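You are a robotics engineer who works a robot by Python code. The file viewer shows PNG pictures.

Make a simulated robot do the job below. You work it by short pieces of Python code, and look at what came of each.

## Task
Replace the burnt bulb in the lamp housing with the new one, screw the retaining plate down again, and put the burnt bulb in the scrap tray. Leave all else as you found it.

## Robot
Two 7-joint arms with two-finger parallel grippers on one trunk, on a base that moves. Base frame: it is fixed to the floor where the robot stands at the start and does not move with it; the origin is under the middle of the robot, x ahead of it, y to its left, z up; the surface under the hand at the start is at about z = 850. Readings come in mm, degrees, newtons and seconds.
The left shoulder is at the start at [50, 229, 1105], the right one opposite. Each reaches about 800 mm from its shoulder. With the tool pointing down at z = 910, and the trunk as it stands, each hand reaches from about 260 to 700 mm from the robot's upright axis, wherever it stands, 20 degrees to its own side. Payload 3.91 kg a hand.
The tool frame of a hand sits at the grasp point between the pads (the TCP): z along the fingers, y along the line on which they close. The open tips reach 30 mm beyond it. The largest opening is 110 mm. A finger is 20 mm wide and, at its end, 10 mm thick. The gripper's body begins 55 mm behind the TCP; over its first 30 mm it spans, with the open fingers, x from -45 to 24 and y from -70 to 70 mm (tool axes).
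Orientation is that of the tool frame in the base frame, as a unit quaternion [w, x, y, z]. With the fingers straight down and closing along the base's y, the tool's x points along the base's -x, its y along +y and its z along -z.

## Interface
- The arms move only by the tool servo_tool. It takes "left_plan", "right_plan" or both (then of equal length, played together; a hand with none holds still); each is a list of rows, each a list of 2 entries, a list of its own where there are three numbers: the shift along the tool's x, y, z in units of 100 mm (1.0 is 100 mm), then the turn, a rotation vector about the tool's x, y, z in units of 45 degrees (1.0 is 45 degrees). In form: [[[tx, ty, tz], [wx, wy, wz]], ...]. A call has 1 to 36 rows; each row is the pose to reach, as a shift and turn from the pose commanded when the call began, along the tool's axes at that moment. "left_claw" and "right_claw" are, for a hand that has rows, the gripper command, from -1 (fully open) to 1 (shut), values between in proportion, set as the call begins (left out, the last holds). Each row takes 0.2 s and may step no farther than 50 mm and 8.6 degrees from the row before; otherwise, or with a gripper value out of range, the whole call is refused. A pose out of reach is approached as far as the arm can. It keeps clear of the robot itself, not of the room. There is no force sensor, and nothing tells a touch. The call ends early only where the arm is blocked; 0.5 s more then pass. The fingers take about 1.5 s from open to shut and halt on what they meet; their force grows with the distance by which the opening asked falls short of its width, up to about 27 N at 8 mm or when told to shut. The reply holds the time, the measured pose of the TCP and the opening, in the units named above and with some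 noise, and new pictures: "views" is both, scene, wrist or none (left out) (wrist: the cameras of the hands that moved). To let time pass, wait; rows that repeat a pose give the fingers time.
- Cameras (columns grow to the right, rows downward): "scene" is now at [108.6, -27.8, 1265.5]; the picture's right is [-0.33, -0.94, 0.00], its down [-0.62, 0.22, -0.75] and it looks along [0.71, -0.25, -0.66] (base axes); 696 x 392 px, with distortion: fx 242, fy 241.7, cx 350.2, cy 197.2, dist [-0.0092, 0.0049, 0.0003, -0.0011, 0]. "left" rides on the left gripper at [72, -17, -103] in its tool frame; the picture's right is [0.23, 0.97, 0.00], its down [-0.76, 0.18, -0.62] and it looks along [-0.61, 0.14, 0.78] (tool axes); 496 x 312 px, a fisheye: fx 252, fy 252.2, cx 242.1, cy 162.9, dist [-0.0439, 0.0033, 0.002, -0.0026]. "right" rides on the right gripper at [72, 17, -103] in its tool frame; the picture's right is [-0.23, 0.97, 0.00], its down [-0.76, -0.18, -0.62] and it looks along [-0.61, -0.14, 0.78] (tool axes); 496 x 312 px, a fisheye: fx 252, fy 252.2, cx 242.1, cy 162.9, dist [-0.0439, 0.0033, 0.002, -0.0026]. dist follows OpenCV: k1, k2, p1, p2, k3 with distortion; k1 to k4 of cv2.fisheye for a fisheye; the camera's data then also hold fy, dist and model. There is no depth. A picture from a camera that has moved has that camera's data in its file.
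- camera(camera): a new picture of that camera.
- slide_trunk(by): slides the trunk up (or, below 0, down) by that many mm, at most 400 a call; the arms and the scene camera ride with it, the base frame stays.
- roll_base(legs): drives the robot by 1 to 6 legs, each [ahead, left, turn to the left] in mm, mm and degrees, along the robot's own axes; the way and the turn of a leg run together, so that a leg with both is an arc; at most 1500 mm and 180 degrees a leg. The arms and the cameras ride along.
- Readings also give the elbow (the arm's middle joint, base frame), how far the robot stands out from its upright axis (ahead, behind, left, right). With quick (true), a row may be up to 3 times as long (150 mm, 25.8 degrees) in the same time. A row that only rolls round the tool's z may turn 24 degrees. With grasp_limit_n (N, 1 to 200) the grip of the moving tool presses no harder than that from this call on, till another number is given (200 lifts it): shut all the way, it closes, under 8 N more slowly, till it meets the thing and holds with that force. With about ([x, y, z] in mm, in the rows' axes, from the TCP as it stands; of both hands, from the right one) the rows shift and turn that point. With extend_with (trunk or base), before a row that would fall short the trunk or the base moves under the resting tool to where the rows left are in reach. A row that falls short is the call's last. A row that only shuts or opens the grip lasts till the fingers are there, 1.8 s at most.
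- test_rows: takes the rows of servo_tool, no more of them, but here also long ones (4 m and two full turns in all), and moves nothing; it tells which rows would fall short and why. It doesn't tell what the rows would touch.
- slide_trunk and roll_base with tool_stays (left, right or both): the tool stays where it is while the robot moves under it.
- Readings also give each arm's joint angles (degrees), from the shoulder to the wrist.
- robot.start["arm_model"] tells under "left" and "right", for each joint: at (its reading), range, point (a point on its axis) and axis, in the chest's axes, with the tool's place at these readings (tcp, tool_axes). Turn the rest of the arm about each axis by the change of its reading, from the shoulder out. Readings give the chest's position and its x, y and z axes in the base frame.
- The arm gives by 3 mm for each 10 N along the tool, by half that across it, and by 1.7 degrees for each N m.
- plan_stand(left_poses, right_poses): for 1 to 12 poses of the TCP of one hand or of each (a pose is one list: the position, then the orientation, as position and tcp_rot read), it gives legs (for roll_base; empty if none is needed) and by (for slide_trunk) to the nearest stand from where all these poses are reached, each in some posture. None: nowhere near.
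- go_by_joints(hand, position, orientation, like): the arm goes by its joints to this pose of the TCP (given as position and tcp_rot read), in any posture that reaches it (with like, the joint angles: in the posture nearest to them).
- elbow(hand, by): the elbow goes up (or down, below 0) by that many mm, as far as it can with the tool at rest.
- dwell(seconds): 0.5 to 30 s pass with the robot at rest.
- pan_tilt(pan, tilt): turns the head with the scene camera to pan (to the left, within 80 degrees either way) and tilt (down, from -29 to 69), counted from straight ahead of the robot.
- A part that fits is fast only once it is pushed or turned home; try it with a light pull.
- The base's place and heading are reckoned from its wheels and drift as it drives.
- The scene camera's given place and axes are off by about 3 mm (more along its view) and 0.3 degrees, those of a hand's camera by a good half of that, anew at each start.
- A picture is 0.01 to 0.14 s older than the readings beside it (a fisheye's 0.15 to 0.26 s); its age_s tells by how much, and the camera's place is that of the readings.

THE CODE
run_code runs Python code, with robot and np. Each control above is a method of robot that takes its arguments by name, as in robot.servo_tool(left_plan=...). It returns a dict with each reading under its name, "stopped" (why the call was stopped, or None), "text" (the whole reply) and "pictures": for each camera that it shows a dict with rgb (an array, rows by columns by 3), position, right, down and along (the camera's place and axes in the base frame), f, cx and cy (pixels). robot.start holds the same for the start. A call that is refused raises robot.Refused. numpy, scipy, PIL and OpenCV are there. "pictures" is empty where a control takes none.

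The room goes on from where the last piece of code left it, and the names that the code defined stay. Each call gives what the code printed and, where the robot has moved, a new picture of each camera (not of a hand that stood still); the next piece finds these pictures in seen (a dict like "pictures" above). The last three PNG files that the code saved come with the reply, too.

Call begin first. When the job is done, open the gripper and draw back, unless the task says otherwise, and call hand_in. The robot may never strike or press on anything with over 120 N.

Request:
begin()

```text
The code runs in /workdir/runs/start0.
clock: 0.0
left_position: [392.4, 139.4, 1040.6]
left_tcp_rot: [0.0, 0.001, 1.0, 0.0]
left_opening: 110.0
left_joint angles: [96.1, 39.5, -73.3, 111.9, -77.5, 107.1, -105.0]
left_elbow: [298.3, 411.8, 1136.7]
right_position: [356.5, -213.4, 1121.5]
right_tcp_rot: [0.001, 0.0, 1.0, 0.001]
right_opening: 110.0
right_joint angles: [108.2, 51.3, -70.6, 112.9, -64.3, 115.2, -110.5]
right_elbow: [244.6, -460.3, 1177.1]
trunk travel left (down, up): [-325.0, 178.0]
robot x, y, heading: [-0.7, 3.1, 0.1]
stands out: [437.0, 295.0, 477.0, 527.0]
chest position: [-0.4, -0.3, 1105.4]
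chest axes: [[1.0, 0.0, 0.0], [0.0, 1.0, 0.0], [0.0, 0.0, 1.0]]
head pan, tilt: [-19.3, 41.4]
at 0 s; pictures: scene, right, left
```

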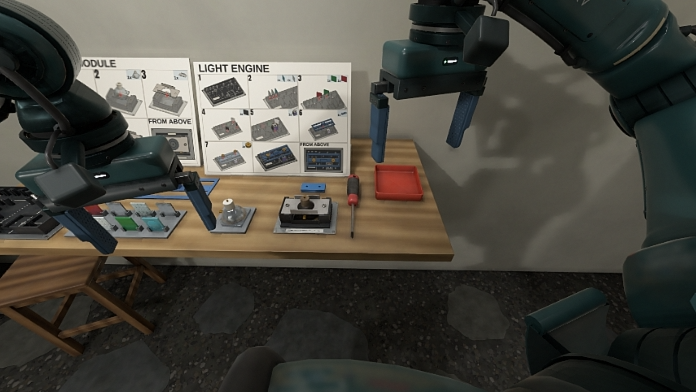

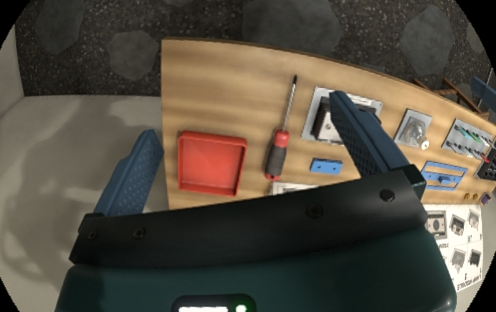

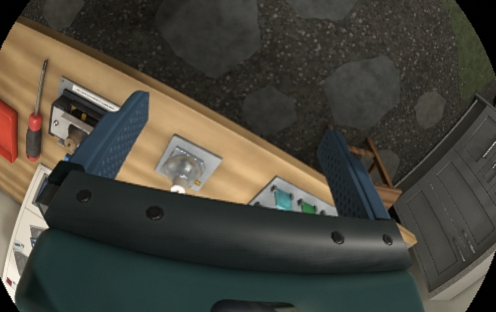

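```python
import numpy as np, cv2, json
from PIL import Image
print(robot.start.keys())
print(robot.start['arm_model'])
for k,p in robot.start['pictures'].items():
    print(k,{a:(b if a!='rgb' else b.shape) for a,b in p.items()})
def save(img,name,box=None,scale=1):
    im=Image.fromarray(img)
    if box: im=im.crop(box)
    im=im.resize((int(im.width*scale),int(im.height*scale)),Image.LANCZOS)
    im.save(name)
P=robot.start['pictures']
save(P['scene']['rgb'],'a.png',(180,140,460,270),5)
save(P['scene']['rgb'],'b.png',(60,45,370,190),5)
```

```text
dict_keys(['stopped', 'text', 'clock', 'left_position', 'left_tcp_rot', 'left_opening', 'left_joint angles', 'left_elbow', 'right_position', 'right_tcp_rot', 'right_opening', 'right_joint angles', 'right_elbow', 'trunk travel left (down, up)', 'robot x, y, heading', 'stands out', 'chest position', 'chest axes', 'head pan, tilt', 'pictures', 'arm_model'])
{'left': {'at': [96.11, 39.51, -73.32, 111.93, -77.5, 107.09, -104.98], 'range': [[-66.0, 170.0], [-23.0, 147.0], [-147.0, 147.0], [2.0, 144.0], [-164.0, 164.0], [-115.0, 115.0], [-172.0, 172.0]], 'point': [[50.0, 164.6, 0.0], [50.0, 229.0, 0.0], [121.3, 288.2, 7.6], [299.3, 411.5, 32.5], [341.6, 329.1, 64.9], [392.0, 140.8, 124.9], [392.0, 140.8, 69.9]], 'axis': [[0.0, -1.0, 0.0], [-0.1065, 0.0, 0.9943], [-0.7671, -0.6363, -0.0821], [0.2835, -0.2214, -0.933], [-0.2473, 0.9232, -0.2942], [0.9659, 0.2588, 0.0001], [-0.0002, 0.0003, 1.0]], 'slides': [False, False, False, False, False, False, False], 'tcp': [392.1, 140.7, -65.1], 'tool_axes': [[-1.0, -0.0004, -0.0002], [-0.0004, 1.0, -0.0003], [0.0002, -0.0003, -1.0]]}, 'right': {'at': [108.16, 51.27, -70.61, 112.91, -64.32, 115.16, -110.51], 'range': [[-66.0, 170.0], [-23.0, 147.0], [-147.0, 147.0], [2.0, 144.0], [-164.0, 164.0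], [-115.0, 115.0], [-172.0, 172.0]], 'point': [[50.0, -164.6, 0.0], [50.0, -229.0, 0.0], [105.3, -301.5, 18.1], [246.2, -459.0, 71.3], [292.3, -387.4, 120.1], [357.0, -214.6, 206.9], [357.0, -214.5, 151.9]], 'axis': [[0.0, -1.0, 0.0], [0.3116, 0.0, -0.9502], [0.5946, -0.7801, 0.195], [-0.54, -0.2077, 0.8156], [0.3173, 0.8473, 0.4259], [-0.9366, 0.3505, 0.0005], [-0.0002, 0.0009, -1.0]], 'slides': [False, False, False, False, False, False, False], 'tcp': [357.0, -214.4, 16.9], 'tool_axes': [[-1.0, 0.0, 0.0002], [0.0, 1.0, 0.0009], [-0.0002, 0.0009, -1.0]]}}
scene {'position': array([ 108.6,  -27.8, 1265.5]), 'right': array([-0.331 , -0.9436,  0.    ]), 'down': array([-0.6241,  0.2189, -0.75  ]), 'along': array([ 0.7078, -0.2482, -0.6614]), 'f': 242.0, 'cx': 350.2, 'cy': 197.2, 'fy': 241.7, 'dist': array([-0.0092,  0.0049,  0.0003, -0.0011,  0.    ]), 'model': 'radial', 'age_s': 0.025, 'rgb': (392, 696, 3)}
right {'position': array([ 284.5, -196.4, 1225.8]), 'right': array([2.270e-01, 9.738e-01, 9.000e-04]), 'down': array([ 0.7618, -0.1782,  0.6228]), 'along': array([ 0.6066, -0.1407, -0.7824]), 'f': 252.0, 'cx': 242.1, 'cy': 162.9, 'fy': 252.2, 'dist': array([-0.0439,  0.0033,  0.002 , -0.0026]), 'model': 'fisheye', 'age_s': 0.182, 'rgb': (312, 496, 3)}
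left {'position': array([ 320.8,  123.6, 1142.5]), 'right': array([-2.278e-01,  9.738e-01,  2.000e-04]), 'down': array([0.7619, 0.178 , 0.6228]), 'along': array([ 0.6064,  0.142 , -0.7824]), 'f': 252.0, 'cx': 242.1, 'cy': 162.9, 'fy': 252.2, 'dist': array([-0.0439,  0.0033,  0.002 , -0.0026]), 'model': 'fisheye', 'age_s': 0.215, 'rgb': (312, 496, 3)}
at 0 s; pictures: a.png, b.png
```

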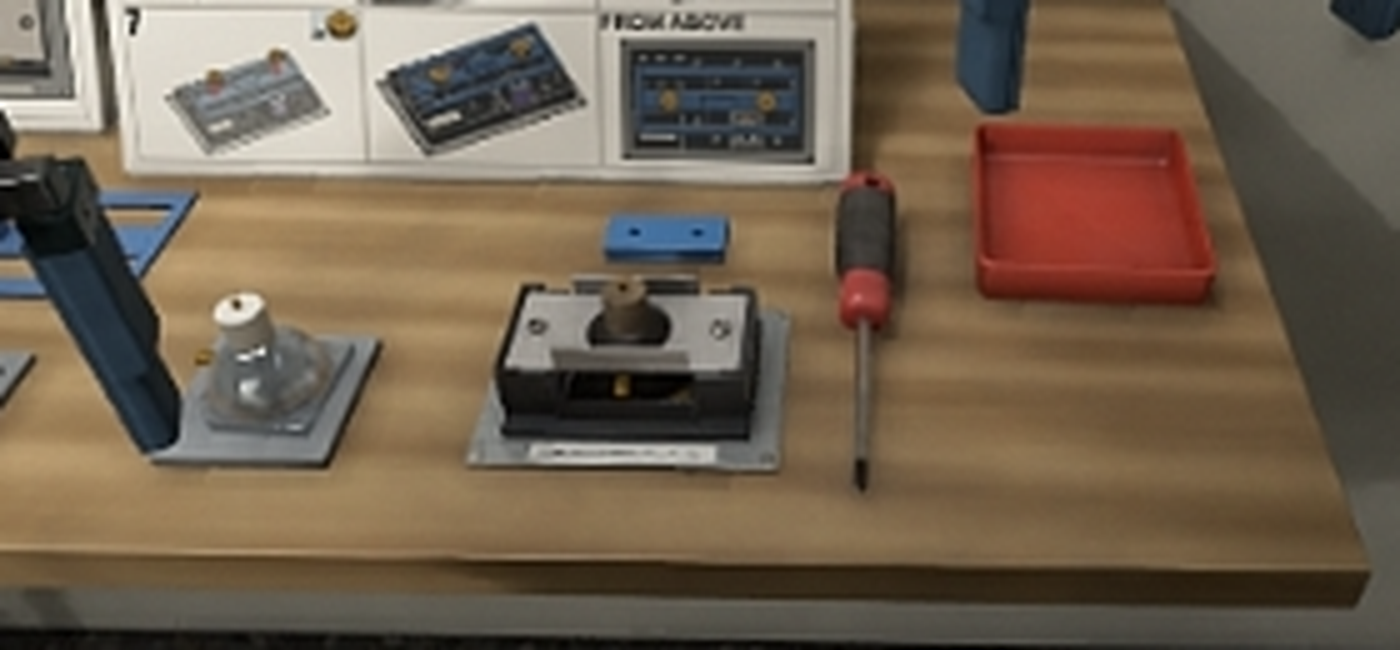

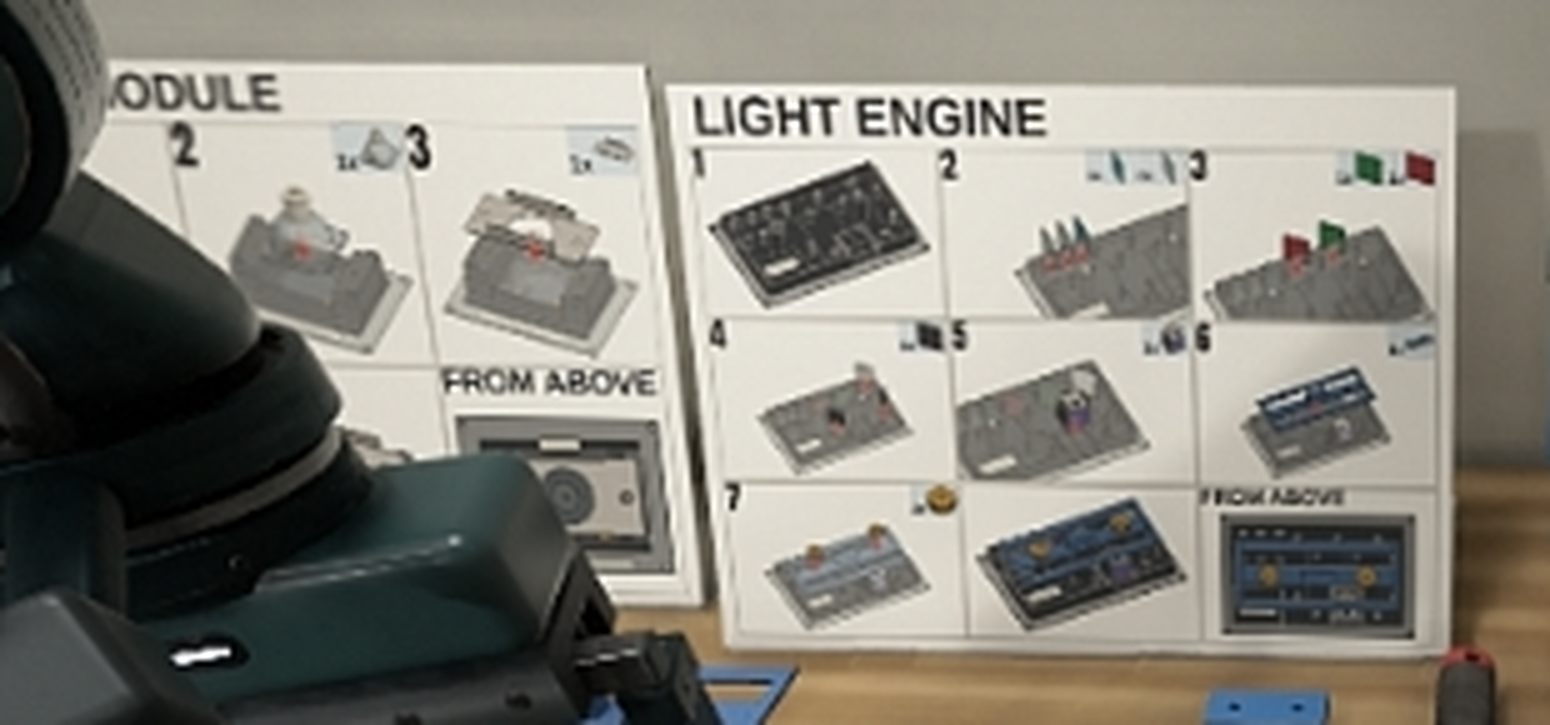

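```python
from scipy.spatial.transform import Rotation as Rot
np.set_printoptions(precision=2,suppress=True,linewidth=150)
def q2R(q): return Rot.from_quat([q[1],q[2],q[3],q[0]]).as_matrix()
def R2q(R):
    q=Rot.from_matrix(R).as_quat(); return [float(q[3]),float(q[0]),float(q[1]),float(q[2])]
def Kof(p): return np.array([[p['f'],0,p['cx']],[0,p['fy'],p['cy']],[0,0,1.]])
def Rof(p):
    M=np.stack([p['right'],p['down'],p['along']],1); U,S,Vt=np.linalg.svd(M); return U@Vt
def ray(p,uv):
    uv=np.array(uv,float).reshape(-1,1,2)
    if p['model']=='fisheye': n=cv2.fisheye.undistortPoints(uv,Kof(p),np.array(p['dist'],float))
    else: n=cv2.undistortPoints(uv,Kof(p),np.array(p['dist'],float))
    n=n.reshape(-1,2); d=np.c_[n,np.ones(len(n))]@Rof(p).T
    d/=np.linalg.norm(d,axis=1,keepdims=True)
    return d[0] if len(d)==1 else d
def onz(p,uv,z):
    d=np.atleast_2d(ray(p,uv)); o=np.array(p['position']); r=o+d*((z-o[2])/d[:,2:3])
    return r[0] if len(r)==1 else r
def proj(p,X):
    X=np.atleast_2d(np.array(X,float)); c=(X-np.array(p['position']))@Rof(p)
    if p['model']=='fisheye':
        r=np.hypot(c[:,0],c[:,1]); th=np.arctan2(r,c[:,2]); k=p['dist']
        td=th*(1+k[0]*th**2+k[1]*th**4+k[2]*th**6+k[3]*th**8); s=td/np.maximum(r,1e-9)
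        uv=np.c_[p['f']*c[:,0]*s+p['cx'],p['fy']*c[:,1]*s+p['cy']]
    else:
        x=c[:,0]/c[:,2];y=c[:,1]/c[:,2];k1,k2,p1,p2,k3=p['dist'];r2=x*x+y*y
        f=1+k1*r2+k2*r2**2+k3*r2**3
        uv=np.c_[p['f']*(x*f+2*p1*x*y+p2*(r2+2*x*x))+p['cx'],p['fy']*(y*f+p1*(r2+2*y*y)+2*p2*x*y)+p['cy']]
    return uv[0] if len(uv)==1 else uv
def tri(obs):
    A=np.zeros((3,3));b=np.zeros(3)
    for p,uv in obs:
        d=ray(p,uv);M=np.eye(3)-np.outer(d,d);A+=M;b+=M@np.array(p['position'])
    X=np.linalg.solve(A,b)
    return X,[np.round(proj(p,X)-np.array(uv),1) for p,uv in obs]
s=P['scene']
for n,uv,z in [('edge1',(453,254),850),('edge2',(180,250),850),('backcorner',(414,139),850),('housing base FL',(274,233),853),('FR',(336,234),853),('BR',(338,202),853),('screwL',(287.5,205.3),890),('screwR',(324,205.6),890),('tip',(352,238),853),('hand',(353,176),865),('tray',(398,183),855),('bulb',(232,215),860),('blue',(313,187),860),('board',(350,176),850),('board2',(205,175),850)]:
    print(n,onz(s,uv,z))
```

```text
edge1 [ 316.67 -324.69  850.  ]
edge2 [513.47 205.77 850.  ]
backcorner [ 775.29 -503.82  850.  ]
housing base FL [492.82  15.6  853.  ]
FR [ 444.82 -112.66  853.  ]
BR [ 542.92 -147.55  853.  ]
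screwL [531.18 -25.87 890.  ]
screwR [ 502.92 -103.45  890.  ]
tip [ 422.64 -142.08  853.  ]
hand [ 618.77 -214.98  865.  ]
tray [ 560.16 -325.52  855.  ]
bulb [574.59 101.74 860.  ]
blue [ 614.06 -100.21  860.  ]
board [ 640.74 -213.83  850.  ]
board2 [784.83 181.41 850.  ]
at 0 s; pictures: none, as the robot has not moved
```

```python
ST={'last':robot.start}
CMD={h:[np.array(robot.start[h+'_position'],float),q2R(robot.start[h+'_tcp_rot'])] for h in('left','right')}
def meas(h,r=None):
    r=r or ST['last']; return np.array(r[h+'_position'],float),q2R(r[h+'_tcp_rot'])
def upd(r):
    if 'left_position' in r and 'right_position' in r: ST['last']=r
    else:
        d=dict(ST['last']); d.update(r); ST['last']=d
    if r.get('stopped'): print('STOPPED',r['stopped'])
    return r
def sync(h):
    CMD[h]=list(meas(h))
def rows_for(h,way,step=40,astep=7.5):
    p0,R0=CMD[h]; rows=[]; pc,Rc=p0,R0
    for p,R in way:
        p=np.array(p,float); R=Rc if R is None else R
        rv=Rot.from_matrix(Rc.T@R).as_rotvec()
        n=max(1,int(np.ceil(np.linalg.norm(p-pc)/step-1e-9)),int(np.ceil(np.degrees(np.linalg.norm(rv))/astep-1e-9)))
        for i in range(1,n+1):
            rows.append((pc+(p-pc)*i/n,Rc@Rot.from_rotvec(rv*i/n).as_matrix()))
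        pc,Rc=p,R
    return rows
def enc(h,rows):
    p0,R0=CMD[h]
    return [[(R0.T@(p-p0)/100).tolist(),(np.degrees(Rot.from_matrix(R0.T@R).as_rotvec())/45).tolist()] for p,R in rows]
def play(h,rows,claw=None,views=None,**kw):
    r=None
    while rows:
        ch=rows[:36]
        # keep each call's turn under 170 deg
        R0=CMD[h][1]
        for i,(p,R) in enumerate(ch):
            if np.degrees(Rot.from_matrix(R0.T@R).magnitude())>170: ch=ch[:i];break
        rows=rows[len(ch):]
        a={h+'_plan':enc(h,ch)}
        if claw is not None: a[h+'_claw']=claw
        if views and not rows: a['views']=views
        r=upd(robot.servo_tool(**a,**kw))
        CMD[h]=[ch[-1][0].copy(),ch[-1][1].copy()]
        if r.get('stopped'):
            print(r['text']); sync(h); break
    return r
def err(h):
    p,R=meas(h); return p-CMD[h][0], np.degrees(Rot.from_matrix(R@CMD[h][1].T).as_rotvec())
def go(h,p=None,R=None,step=40,astep=7.5,claw=None,views=None,quiet=False,**kw):
    if p is None: p=CMD[h][0]
    r=play(h,rows_for(h,[(p,R)],step,astep),claw,views,**kw)
    if not quiet:
        e,a=err(h); print(h,'at',meas(h)[0],'err',e,a,'open',r[h+'_opening'],'j',r.get(h+'_joint angles'))
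    return r
def Rz(a): return Rot.from_euler('z',a,degrees=True).as_matrix()
def Ry(a): return Rot.from_euler('y',a,degrees=True).as_matrix()
def Rx(a): return Rot.from_euler('x',a,degrees=True).as_matrix()
RD=np.diag([-1.,1,-1])
r=go('left',[330,330,1130],RD)
print(r['text'])
r=upd(robot.pan_tilt(pan=10,tilt=25))
save(r['pictures']['scene']['rgb'],'a.png',(200,100,500,300),5)
```

```text
left at [ 329.3  329.7 1128.9] err [-0.7 -0.3 -1.1] [-0.23  0.   -0.11] open 110.0 j [132.5, 71.7, -95.4, 113.9, -61.7, 115.5, -131.8]
clock: 1.7
left_position: [329.3, 329.7, 1128.9]
left_tcp_rot: [0.0, 0.001, 1.0, -0.002]
left_opening: 110.0
left_joint angles: [132.5, 71.7, -95.4, 113.9, -61.7, 115.5, -131.8]
left_elbow: [138.6, 514.0, 1181.4]
right_position: [356.5, -213.5, 1121.4]
right_tcp_rot: [0.001, 0.0, 1.0, 0.001]
right_opening: 110.0
right_joint angles: [108.3, 51.2, -70.6, 112.7, -64.2, 115.3, -110.5]
right_elbow: [244.6, -460.3, 1177.1]
left joints allow a turn about the tool's z of: [40.0, -310.0]
trunk travel left (down, up): [-325.0, 178.0]
robot x, y, heading: [-0.7, 3.1, 0.1]
stands out: [402.0, 295.0, 581.0, 526.0]
chest position: [0.1, 1.1, 1103.5]
chest axes: [[1.0, -0.0001, -0.0002], [0.0001, 1.0, 0.0], [0.0002, 0.0, 1.0]]
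head pan, tilt: [-19.3, 41.4]
at 3 s; pictures: scene, left, a.png
```

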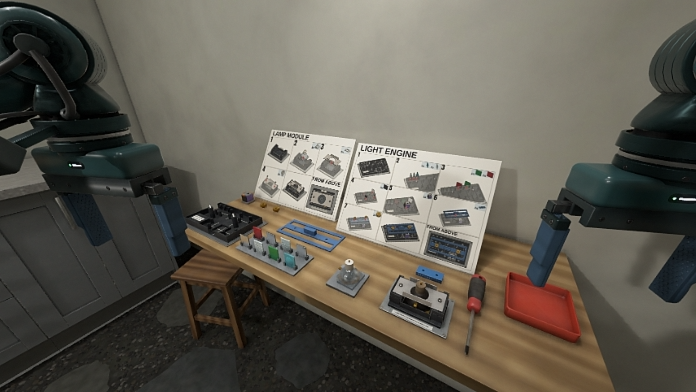

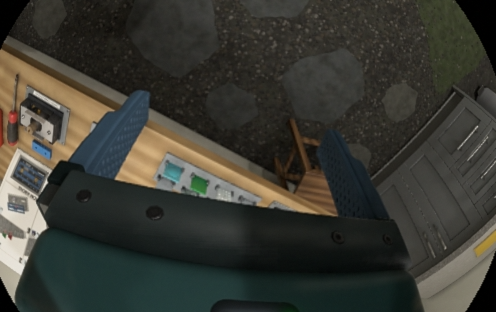

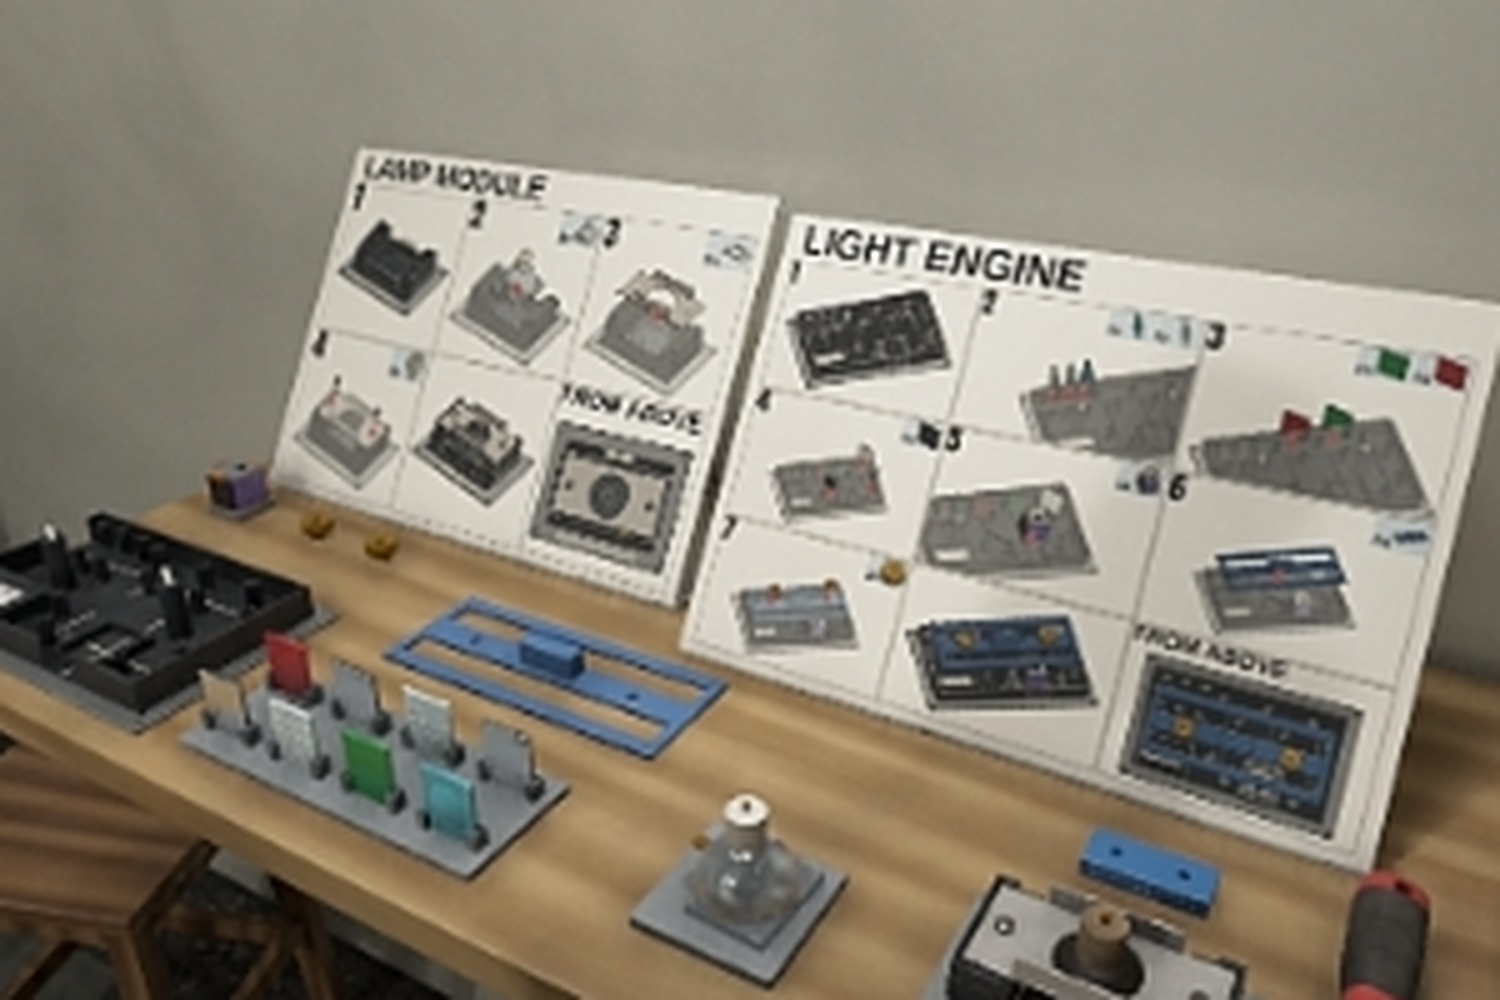

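```python
r=upd(robot.roll_base(legs=[[0,0,-20.4],[0,50,0]]))
sync('left');sync('right')
print(r['text'])
r=upd(robot.pan_tilt(pan=5,tilt=42))
save(r['pictures']['scene']['rgb'],'a.png',(180,60,520,280),4)
```

```text
clock: 5.4
left_position: [442.1, 236.7, 1129.1]
left_tcp_rot: [0.0, 0.181, 0.983, 0.0]
left_opening: 110.0
left_joint angles: [132.3, 71.5, -95.3, 114.0, -61.8, 115.5, -131.6]
left_elbow: [331.4, 479.9, 1181.8]
right_position: [272.8, -281.6, 1122.0]
right_tcp_rot: [0.0, 0.182, 0.983, 0.0]
right_opening: 110.0
right_joint angles: [108.3, 51.2, -70.6, 112.7, -64.2, 115.3, -110.5]
right_elbow: [83.1, -468.4, 1173.7]
trunk travel left (down, up): [-324.0, 179.0]
robot x, y, heading: [17.8, 48.0, -20.8]
stands out: [402.0, 295.0, 580.0, 526.0]
chest position: [18.2, 46.2, 1103.8]
chest axes: [[0.9338, -0.3578, 0.0], [0.3578, 0.9338, 0.0001], [0.0, -0.0001, 1.0]]
head pan, tilt: [9.9, 25.0]
at 7 s; pictures: scene, right, left, a.png
```

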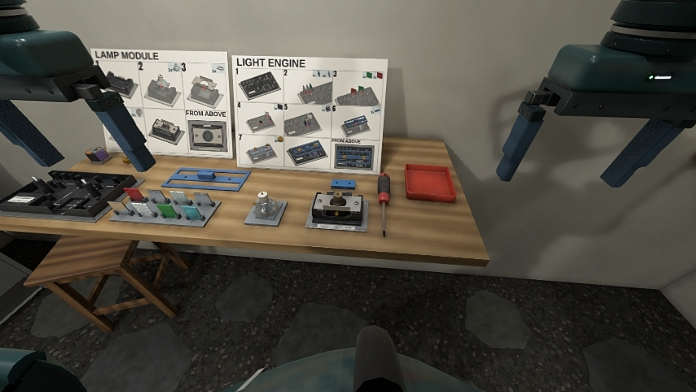

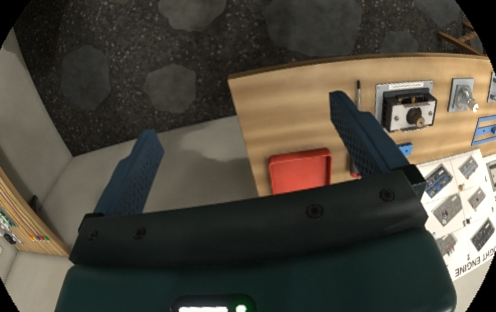

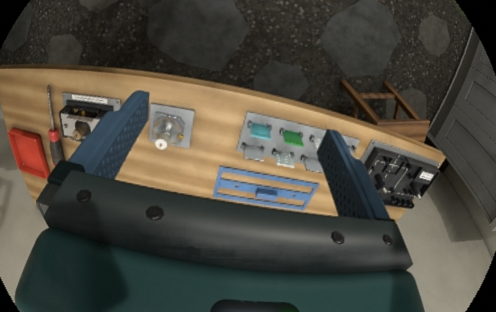

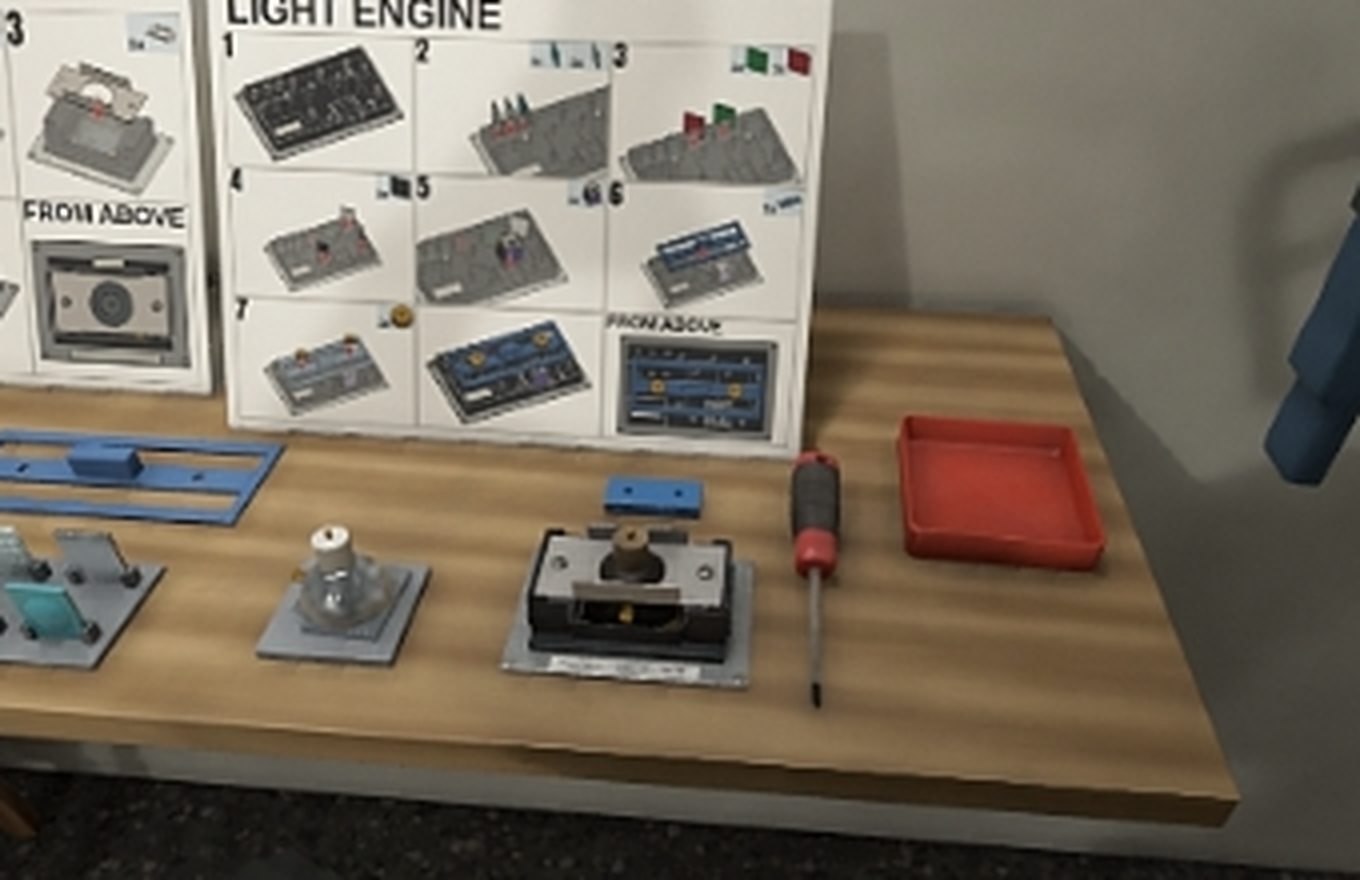

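```python
TB=Rz(-20.4)  # bench frame -> base frame
def meas(h,r=None):
    r=r or ST['last']; return TB.T@np.array(r[h+'_position'],float),TB.T@q2R(r[h+'_tcp_rot'])
def tp(p):
    q=dict(p)
    for k in('position','right','down','along'): q[k]=TB.T@np.array(p[k],float)
    return q
def cam(n):
    r=robot.camera(camera=n); upd(r); q=tp(r['pictures'][n])
    if n in('left','right'): q['tcp']=meas(n)
    return q
sync('left');sync('right');print(CMD)
S0=cam('scene'); S00=tp(P['scene'])
for n,uv,z in [('edge1',(489,260),850),('edge2',(180,244),850),('sheet BR',(231,158),850),('sheetBL',(107,151),850),('engine BL',(237,167),850),('engine BR',(380,174),850)]:
    print(n,onz(S0,uv,z))
print(tri([(S0,(389,58)),(S00,(351,62))]),tri([(S0,(233,55)),(S00,(193,62))]))
print(ST['last']['text'])
```

```text
{'left': [array([ 331.89,  376.18, 1129.  ]), array([[-1.  ,  0.01,  0.  ],
       [ 0.01,  1.  ,  0.  ],
       [ 0.  ,  0.  , -1.  ]])], 'right': [array([ 353.84, -168.53, 1121.9 ]), array([[-1.  ,  0.01, -0.  ],
       [ 0.01,  1.  ,  0.  ],
       [ 0.  ,  0.  , -1.  ]])]}
edge1 [ 405.94 -197.54  850.  ]
edge2 [395.64 437.34 850.  ]
sheet BR [723.57 476.63 850.  ]
sheetBL [732.82 896.67 850.  ]
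engine BL [677.74 437.22 850.  ]
engine BR [675.88  15.04 850.  ]
(array([ 675.75,   20.53, 1144.57]), [array([-0. ,  0.1]), array([-0. , -0.1])]) (array([ 635.84,  329.36, 1152.55]), [array([0.1, 0.4]), array([-0.1, -0.4])])
taken
at 7 s; pictures: none, as the robot has not moved
```

```python
def test(h,way):
    r=robot.test_rows(**{h+'_plan':enc(h,[(np.array(p,float),R) for p,R in way])}); print(r['text'])
def Rt(yaw=0,pitch=0,roll=0): return Rz(yaw)@Ry(-pitch)@Rx(roll)@RD
R=Rt(10,40)
c=np.array([530,620,1100.]); p=c+R@np.array([-72,17,103]); print(p,R[:,2])
test('left',[(p,R)])
```

```text
[ 646.57  657.82 1067.38] [ 0.63  0.11 -0.77]
left hand would fall short: row 1 (row 1: joint 7 at its end (1 is at the shoulder); short by 103.0 mm and 10.0 degrees; another posture of the arm reaches the last pose; with extend_with the robot looks for a place from which the rows are in reach)
at 7 s; pictures: scene
```

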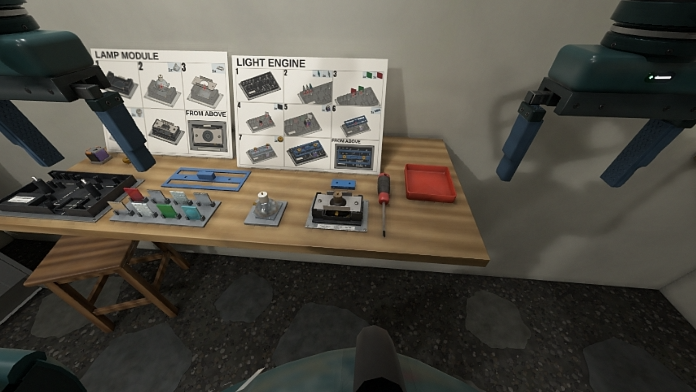

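```python
for yaw,c in [(30,[530,520,1110.]),(45,[530,500,1110.]),(60,[530,500,1110.])]:
    R=Rt(yaw,35); p=np.array(c)+R@np.array([-72,17,103]); print(yaw,p,R[:,2])
    test('left',[(CMD['left'][0],Rt(yaw,0)),(p,R)])
```

```text
30 [ 623.74  593.75 1066.92] [ 0.5   0.29 -0.82]
every row is in reach
45 [ 601.46  595.5  1066.92] [ 0.41  0.41 -0.82]
every row is in reach
60 [ 574.31  610.74 1066.92] [ 0.29  0.5  -0.82]
every row is in reach
at 7 s; pictures: scene
```

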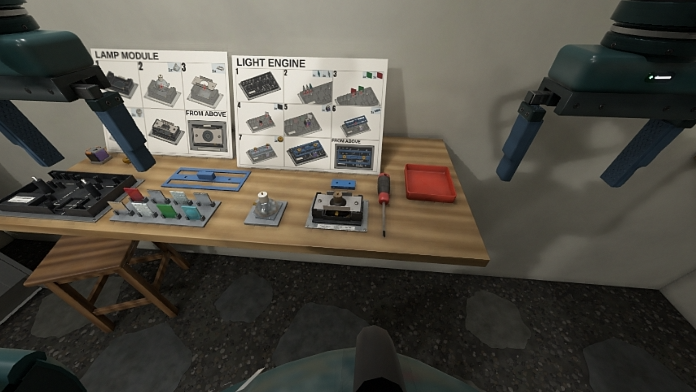

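```python
go('left',None,Rt(30,0))
go('left',[610,600,1085],Rt(30,42))
def sv(p,name,box=None,scale=3,flip=True):
    im=Image.fromarray(p['rgb'])
    if box: im=im.crop(box)
    im=im.resize((int(im.width*scale),int(im.height*scale)),Image.BICUBIC)
    if flip: im=im.rotate(180)
    im.save(name)
L=cam('left'); sv(L,'a.png',(60,0,440,220),4)
```

```text
left at [ 331.84  375.74 1129.1 ] err [-0.05 -0.44  0.1 ] [0.   0.   0.16] open 110.0 j [134.6, 71.4, -98.2, 114.1, -61.6, 114.7, -101.3]
left at [ 609.74  600.18 1084.8 ] err [-0.26  0.18 -0.2 ] [0.04 0.18 0.03] open 110.0 j [114.8, 61.9, -105.4, 66.8, -106.6, 66.4, -142.3]
at 10 s; pictures: scene, left, a.png
```

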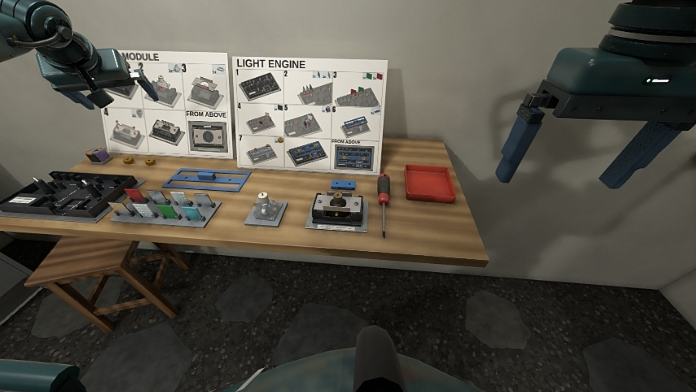

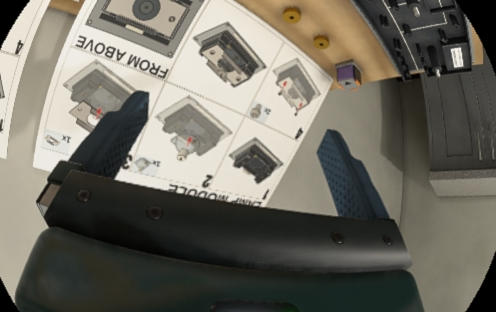

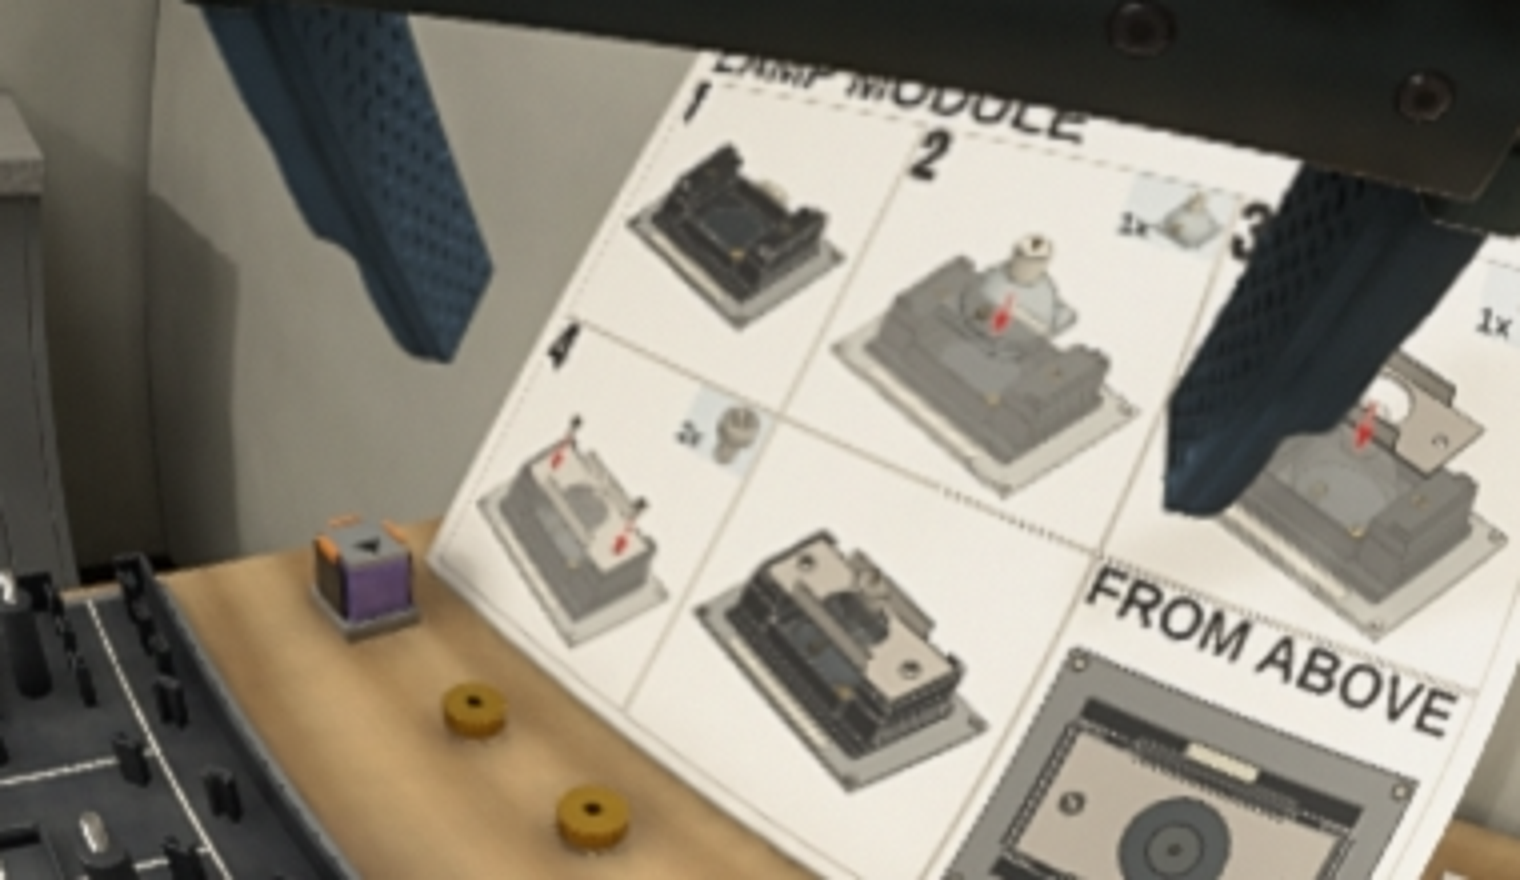

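```python
go('left',[640,570,1000],Rt(15,32))
L2=cam('left'); sv(L2,'a.png',(60,0,440,220),4)
go('left',[650,590,1075],Rt(18,35))
L3=cam('left'); sv(L3,'b.png',(60,0,440,220),4)
```

```text
left at [ 639.9   569.57 1000.1 ] err [-0.1  -0.43  0.1 ] [ 0.1  -0.05 -0.3 ] open 110.0 j [102.9, 55.4, -102.4, 54.7, -91.6, 61.8, -164.0]
left at [ 647.89  591.11 1075.8 ] err [-2.11  1.11  0.8 ] [-0.27 -0.   -0.2 ] open 110.0 j [108.6, 51.2, -99.9, 44.8, -92.0, 67.2, -167.8]
at 12 s; pictures: scene, left, a.png, b.png
```

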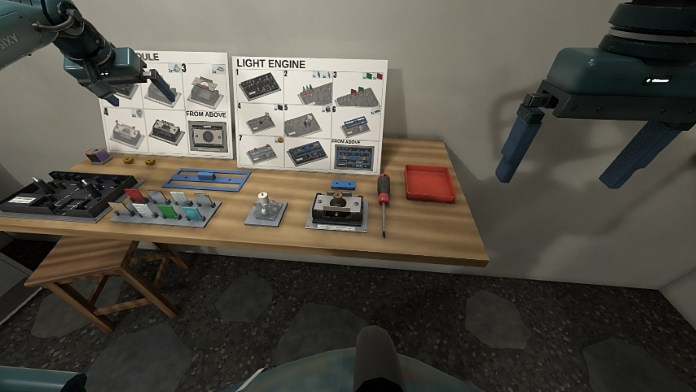

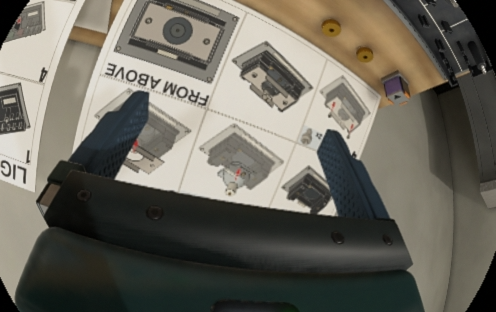

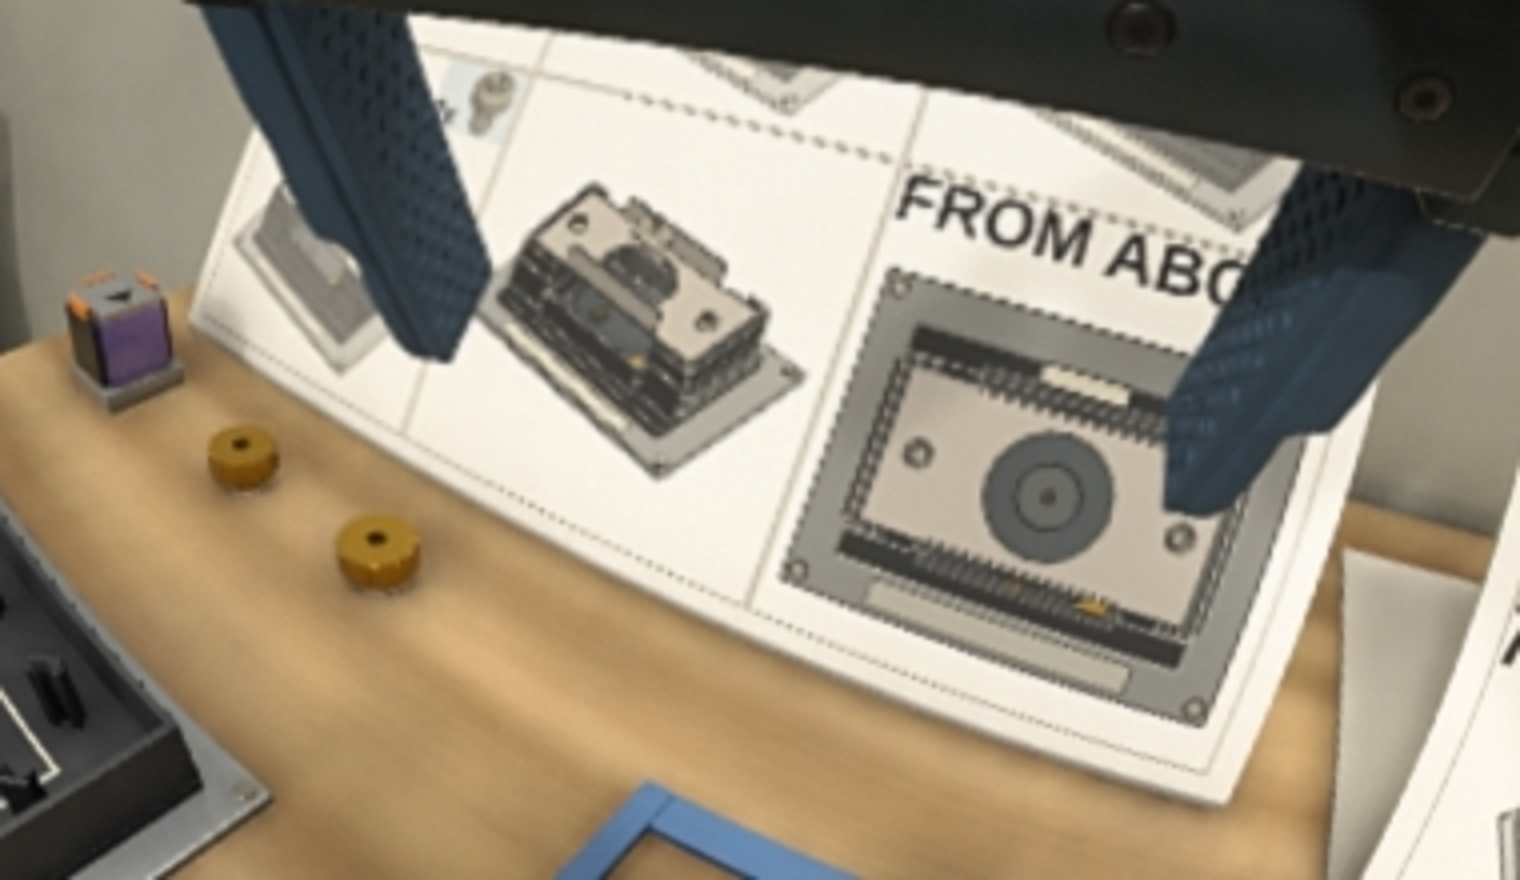

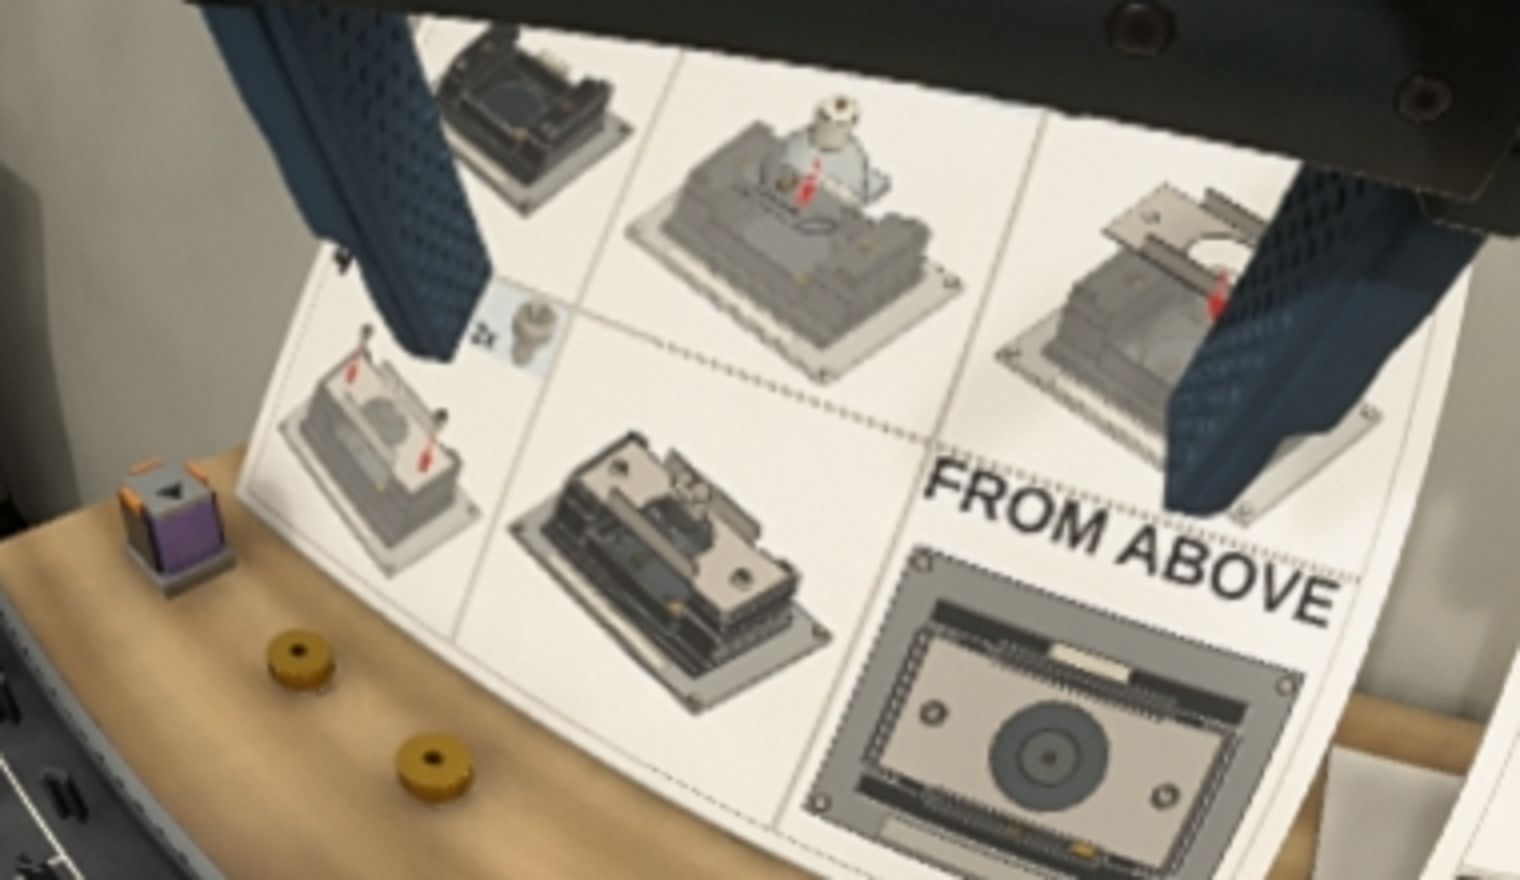

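```python
go('left',[520,480,1080],Rt(10,0))
go('left',[520,300,990],Rt(0,0))
B1=cam('left'); sv(B1,'a.png',(100,0,400,200),4)
go('left',[525,125,990],Rt(0,0))
H1=cam('left'); sv(H1,'b.png',(100,0,400,200),4)
```

```text
left at [ 519.28  481.08 1079.5 ] err [-0.72  1.08 -0.5 ] [ 0.12 -0.44  0.07] open 110.0 j [118.0, 54.2, -104.2, 65.3, -79.2, 104.3, -159.0]
left at [519.85 299.38 990.2 ] err [-0.15 -0.62  0.2 ] [-0.23 -0.04  0.01] open 110.0 j [109.1, 44.5, -104.6, 86.1, -76.5, 89.8, -139.6]
left at [524.27 121.68 992.9 ] err [-0.73 -3.32  2.9 ] [-0.23 -0.04  0.01] open 110.0 j [106.4, 19.7, -101.0, 77.1, -73.8, 88.3, -123.7]
at 17 s; pictures: scene, left, a.png, b.png
```

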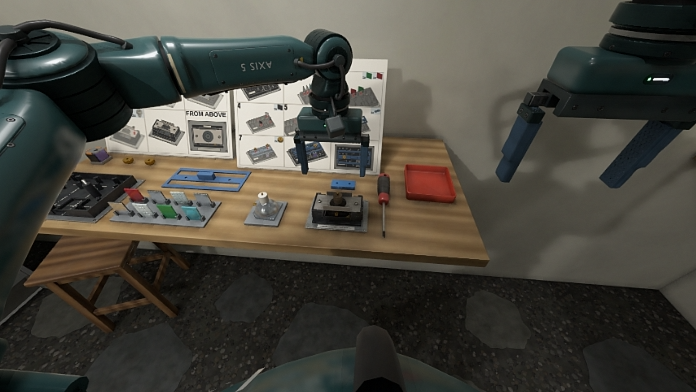

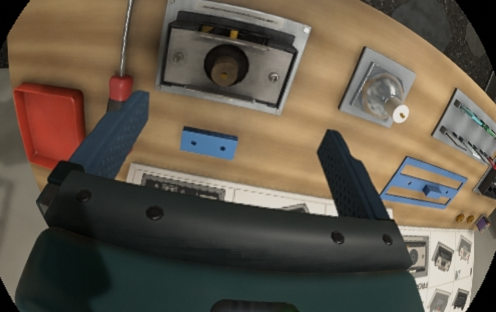

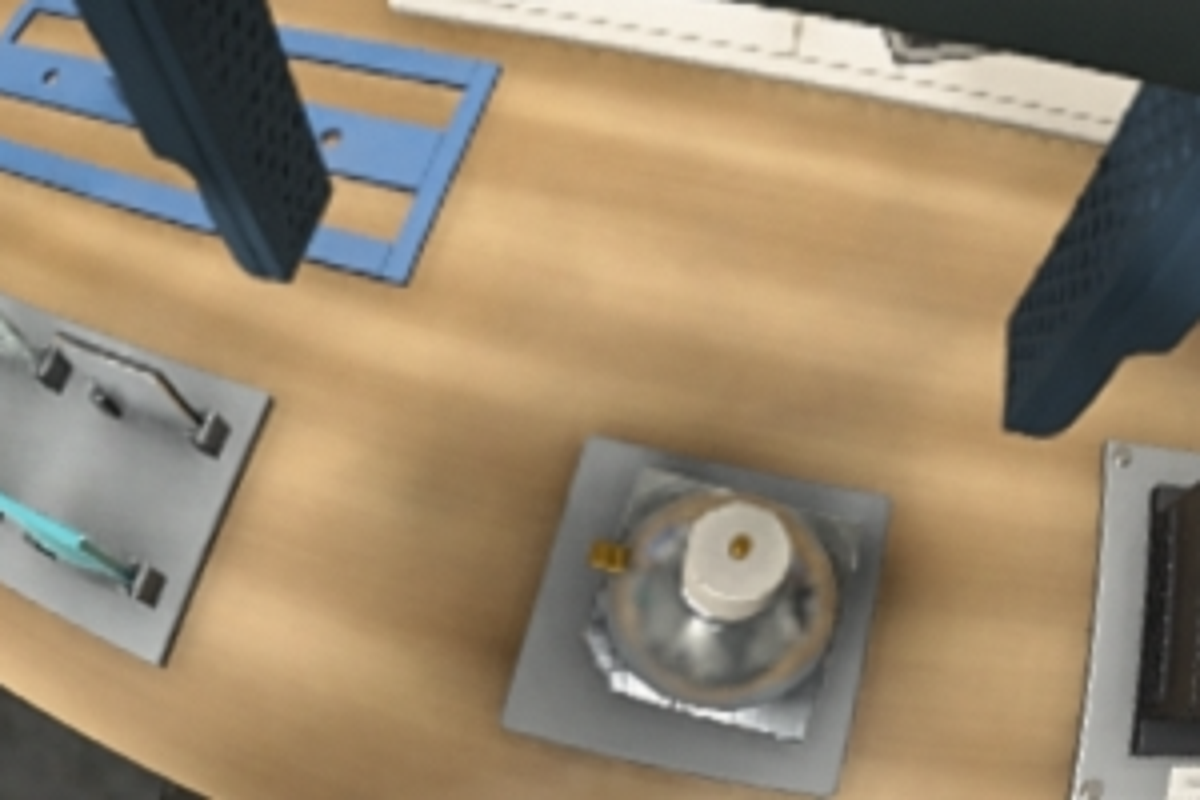

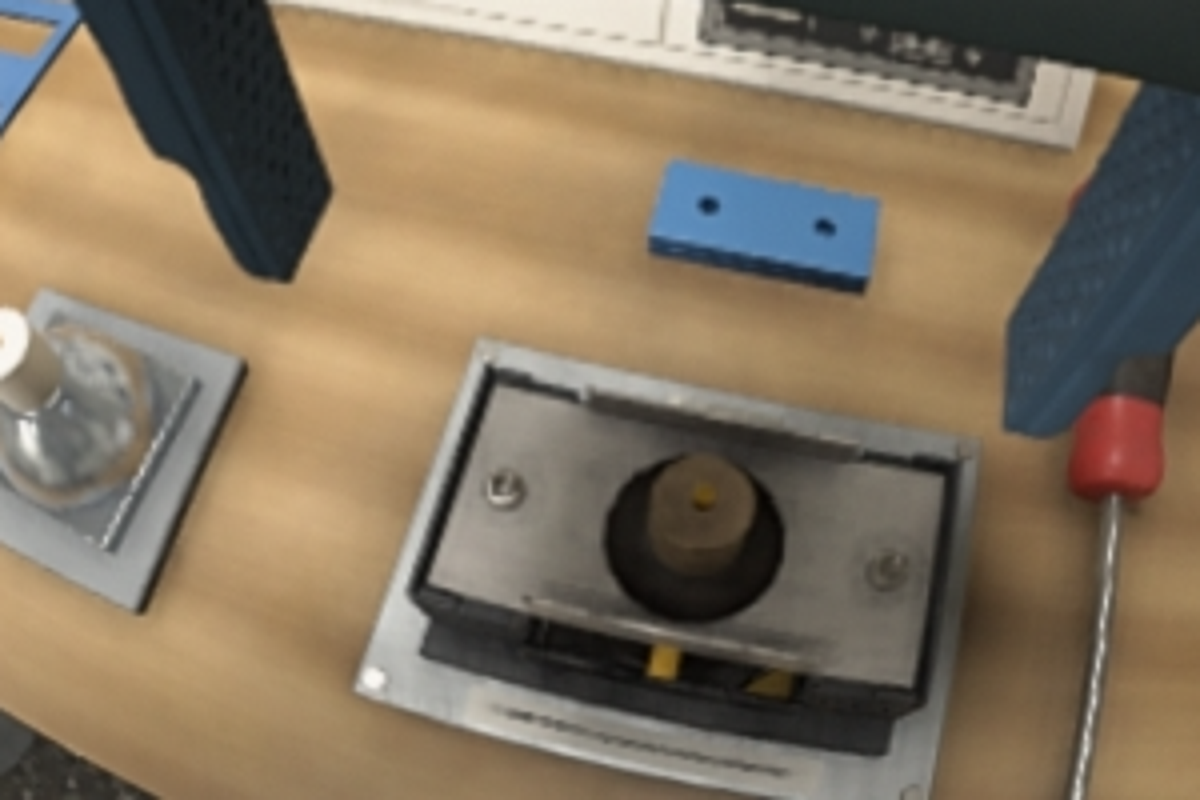

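```python
def settle(t=0.6): return upd(robot.dwell(seconds=t))
def look(h,p,R,**kw):
    go(h,p,R,quiet=True,**kw); settle(); c=cam(h); e,a=err(h); print('at',meas(h)[0],'err',e,a,ST['last'][h+'_joint angles']); return c
H2=look('left',[470,125,940],Rt(0,0))
sv(H2,'a.png',(100,0,400,200),5)
H3=look('left',[520,125,955],Rt(0,-15))
sv(H3,'b.png',(100,0,400,200),5)
```

```text
at [469.64 124.83 941.  ] err [-0.36 -0.17  1.  ] [-0.21 -0.15  0.01] [105.4, 25.1, -104.8, 94.0, -76.5, 81.0, -113.5]
at [521.22 124.7  955.7 ] err [ 1.22 -0.3   0.7 ] [-0.25 -0.1  -0.13] [100.7, 14.3, -102.4, 63.2, -65.1, 96.2, -132.0]
at 20 s; pictures: scene, left, a.png, b.png
```

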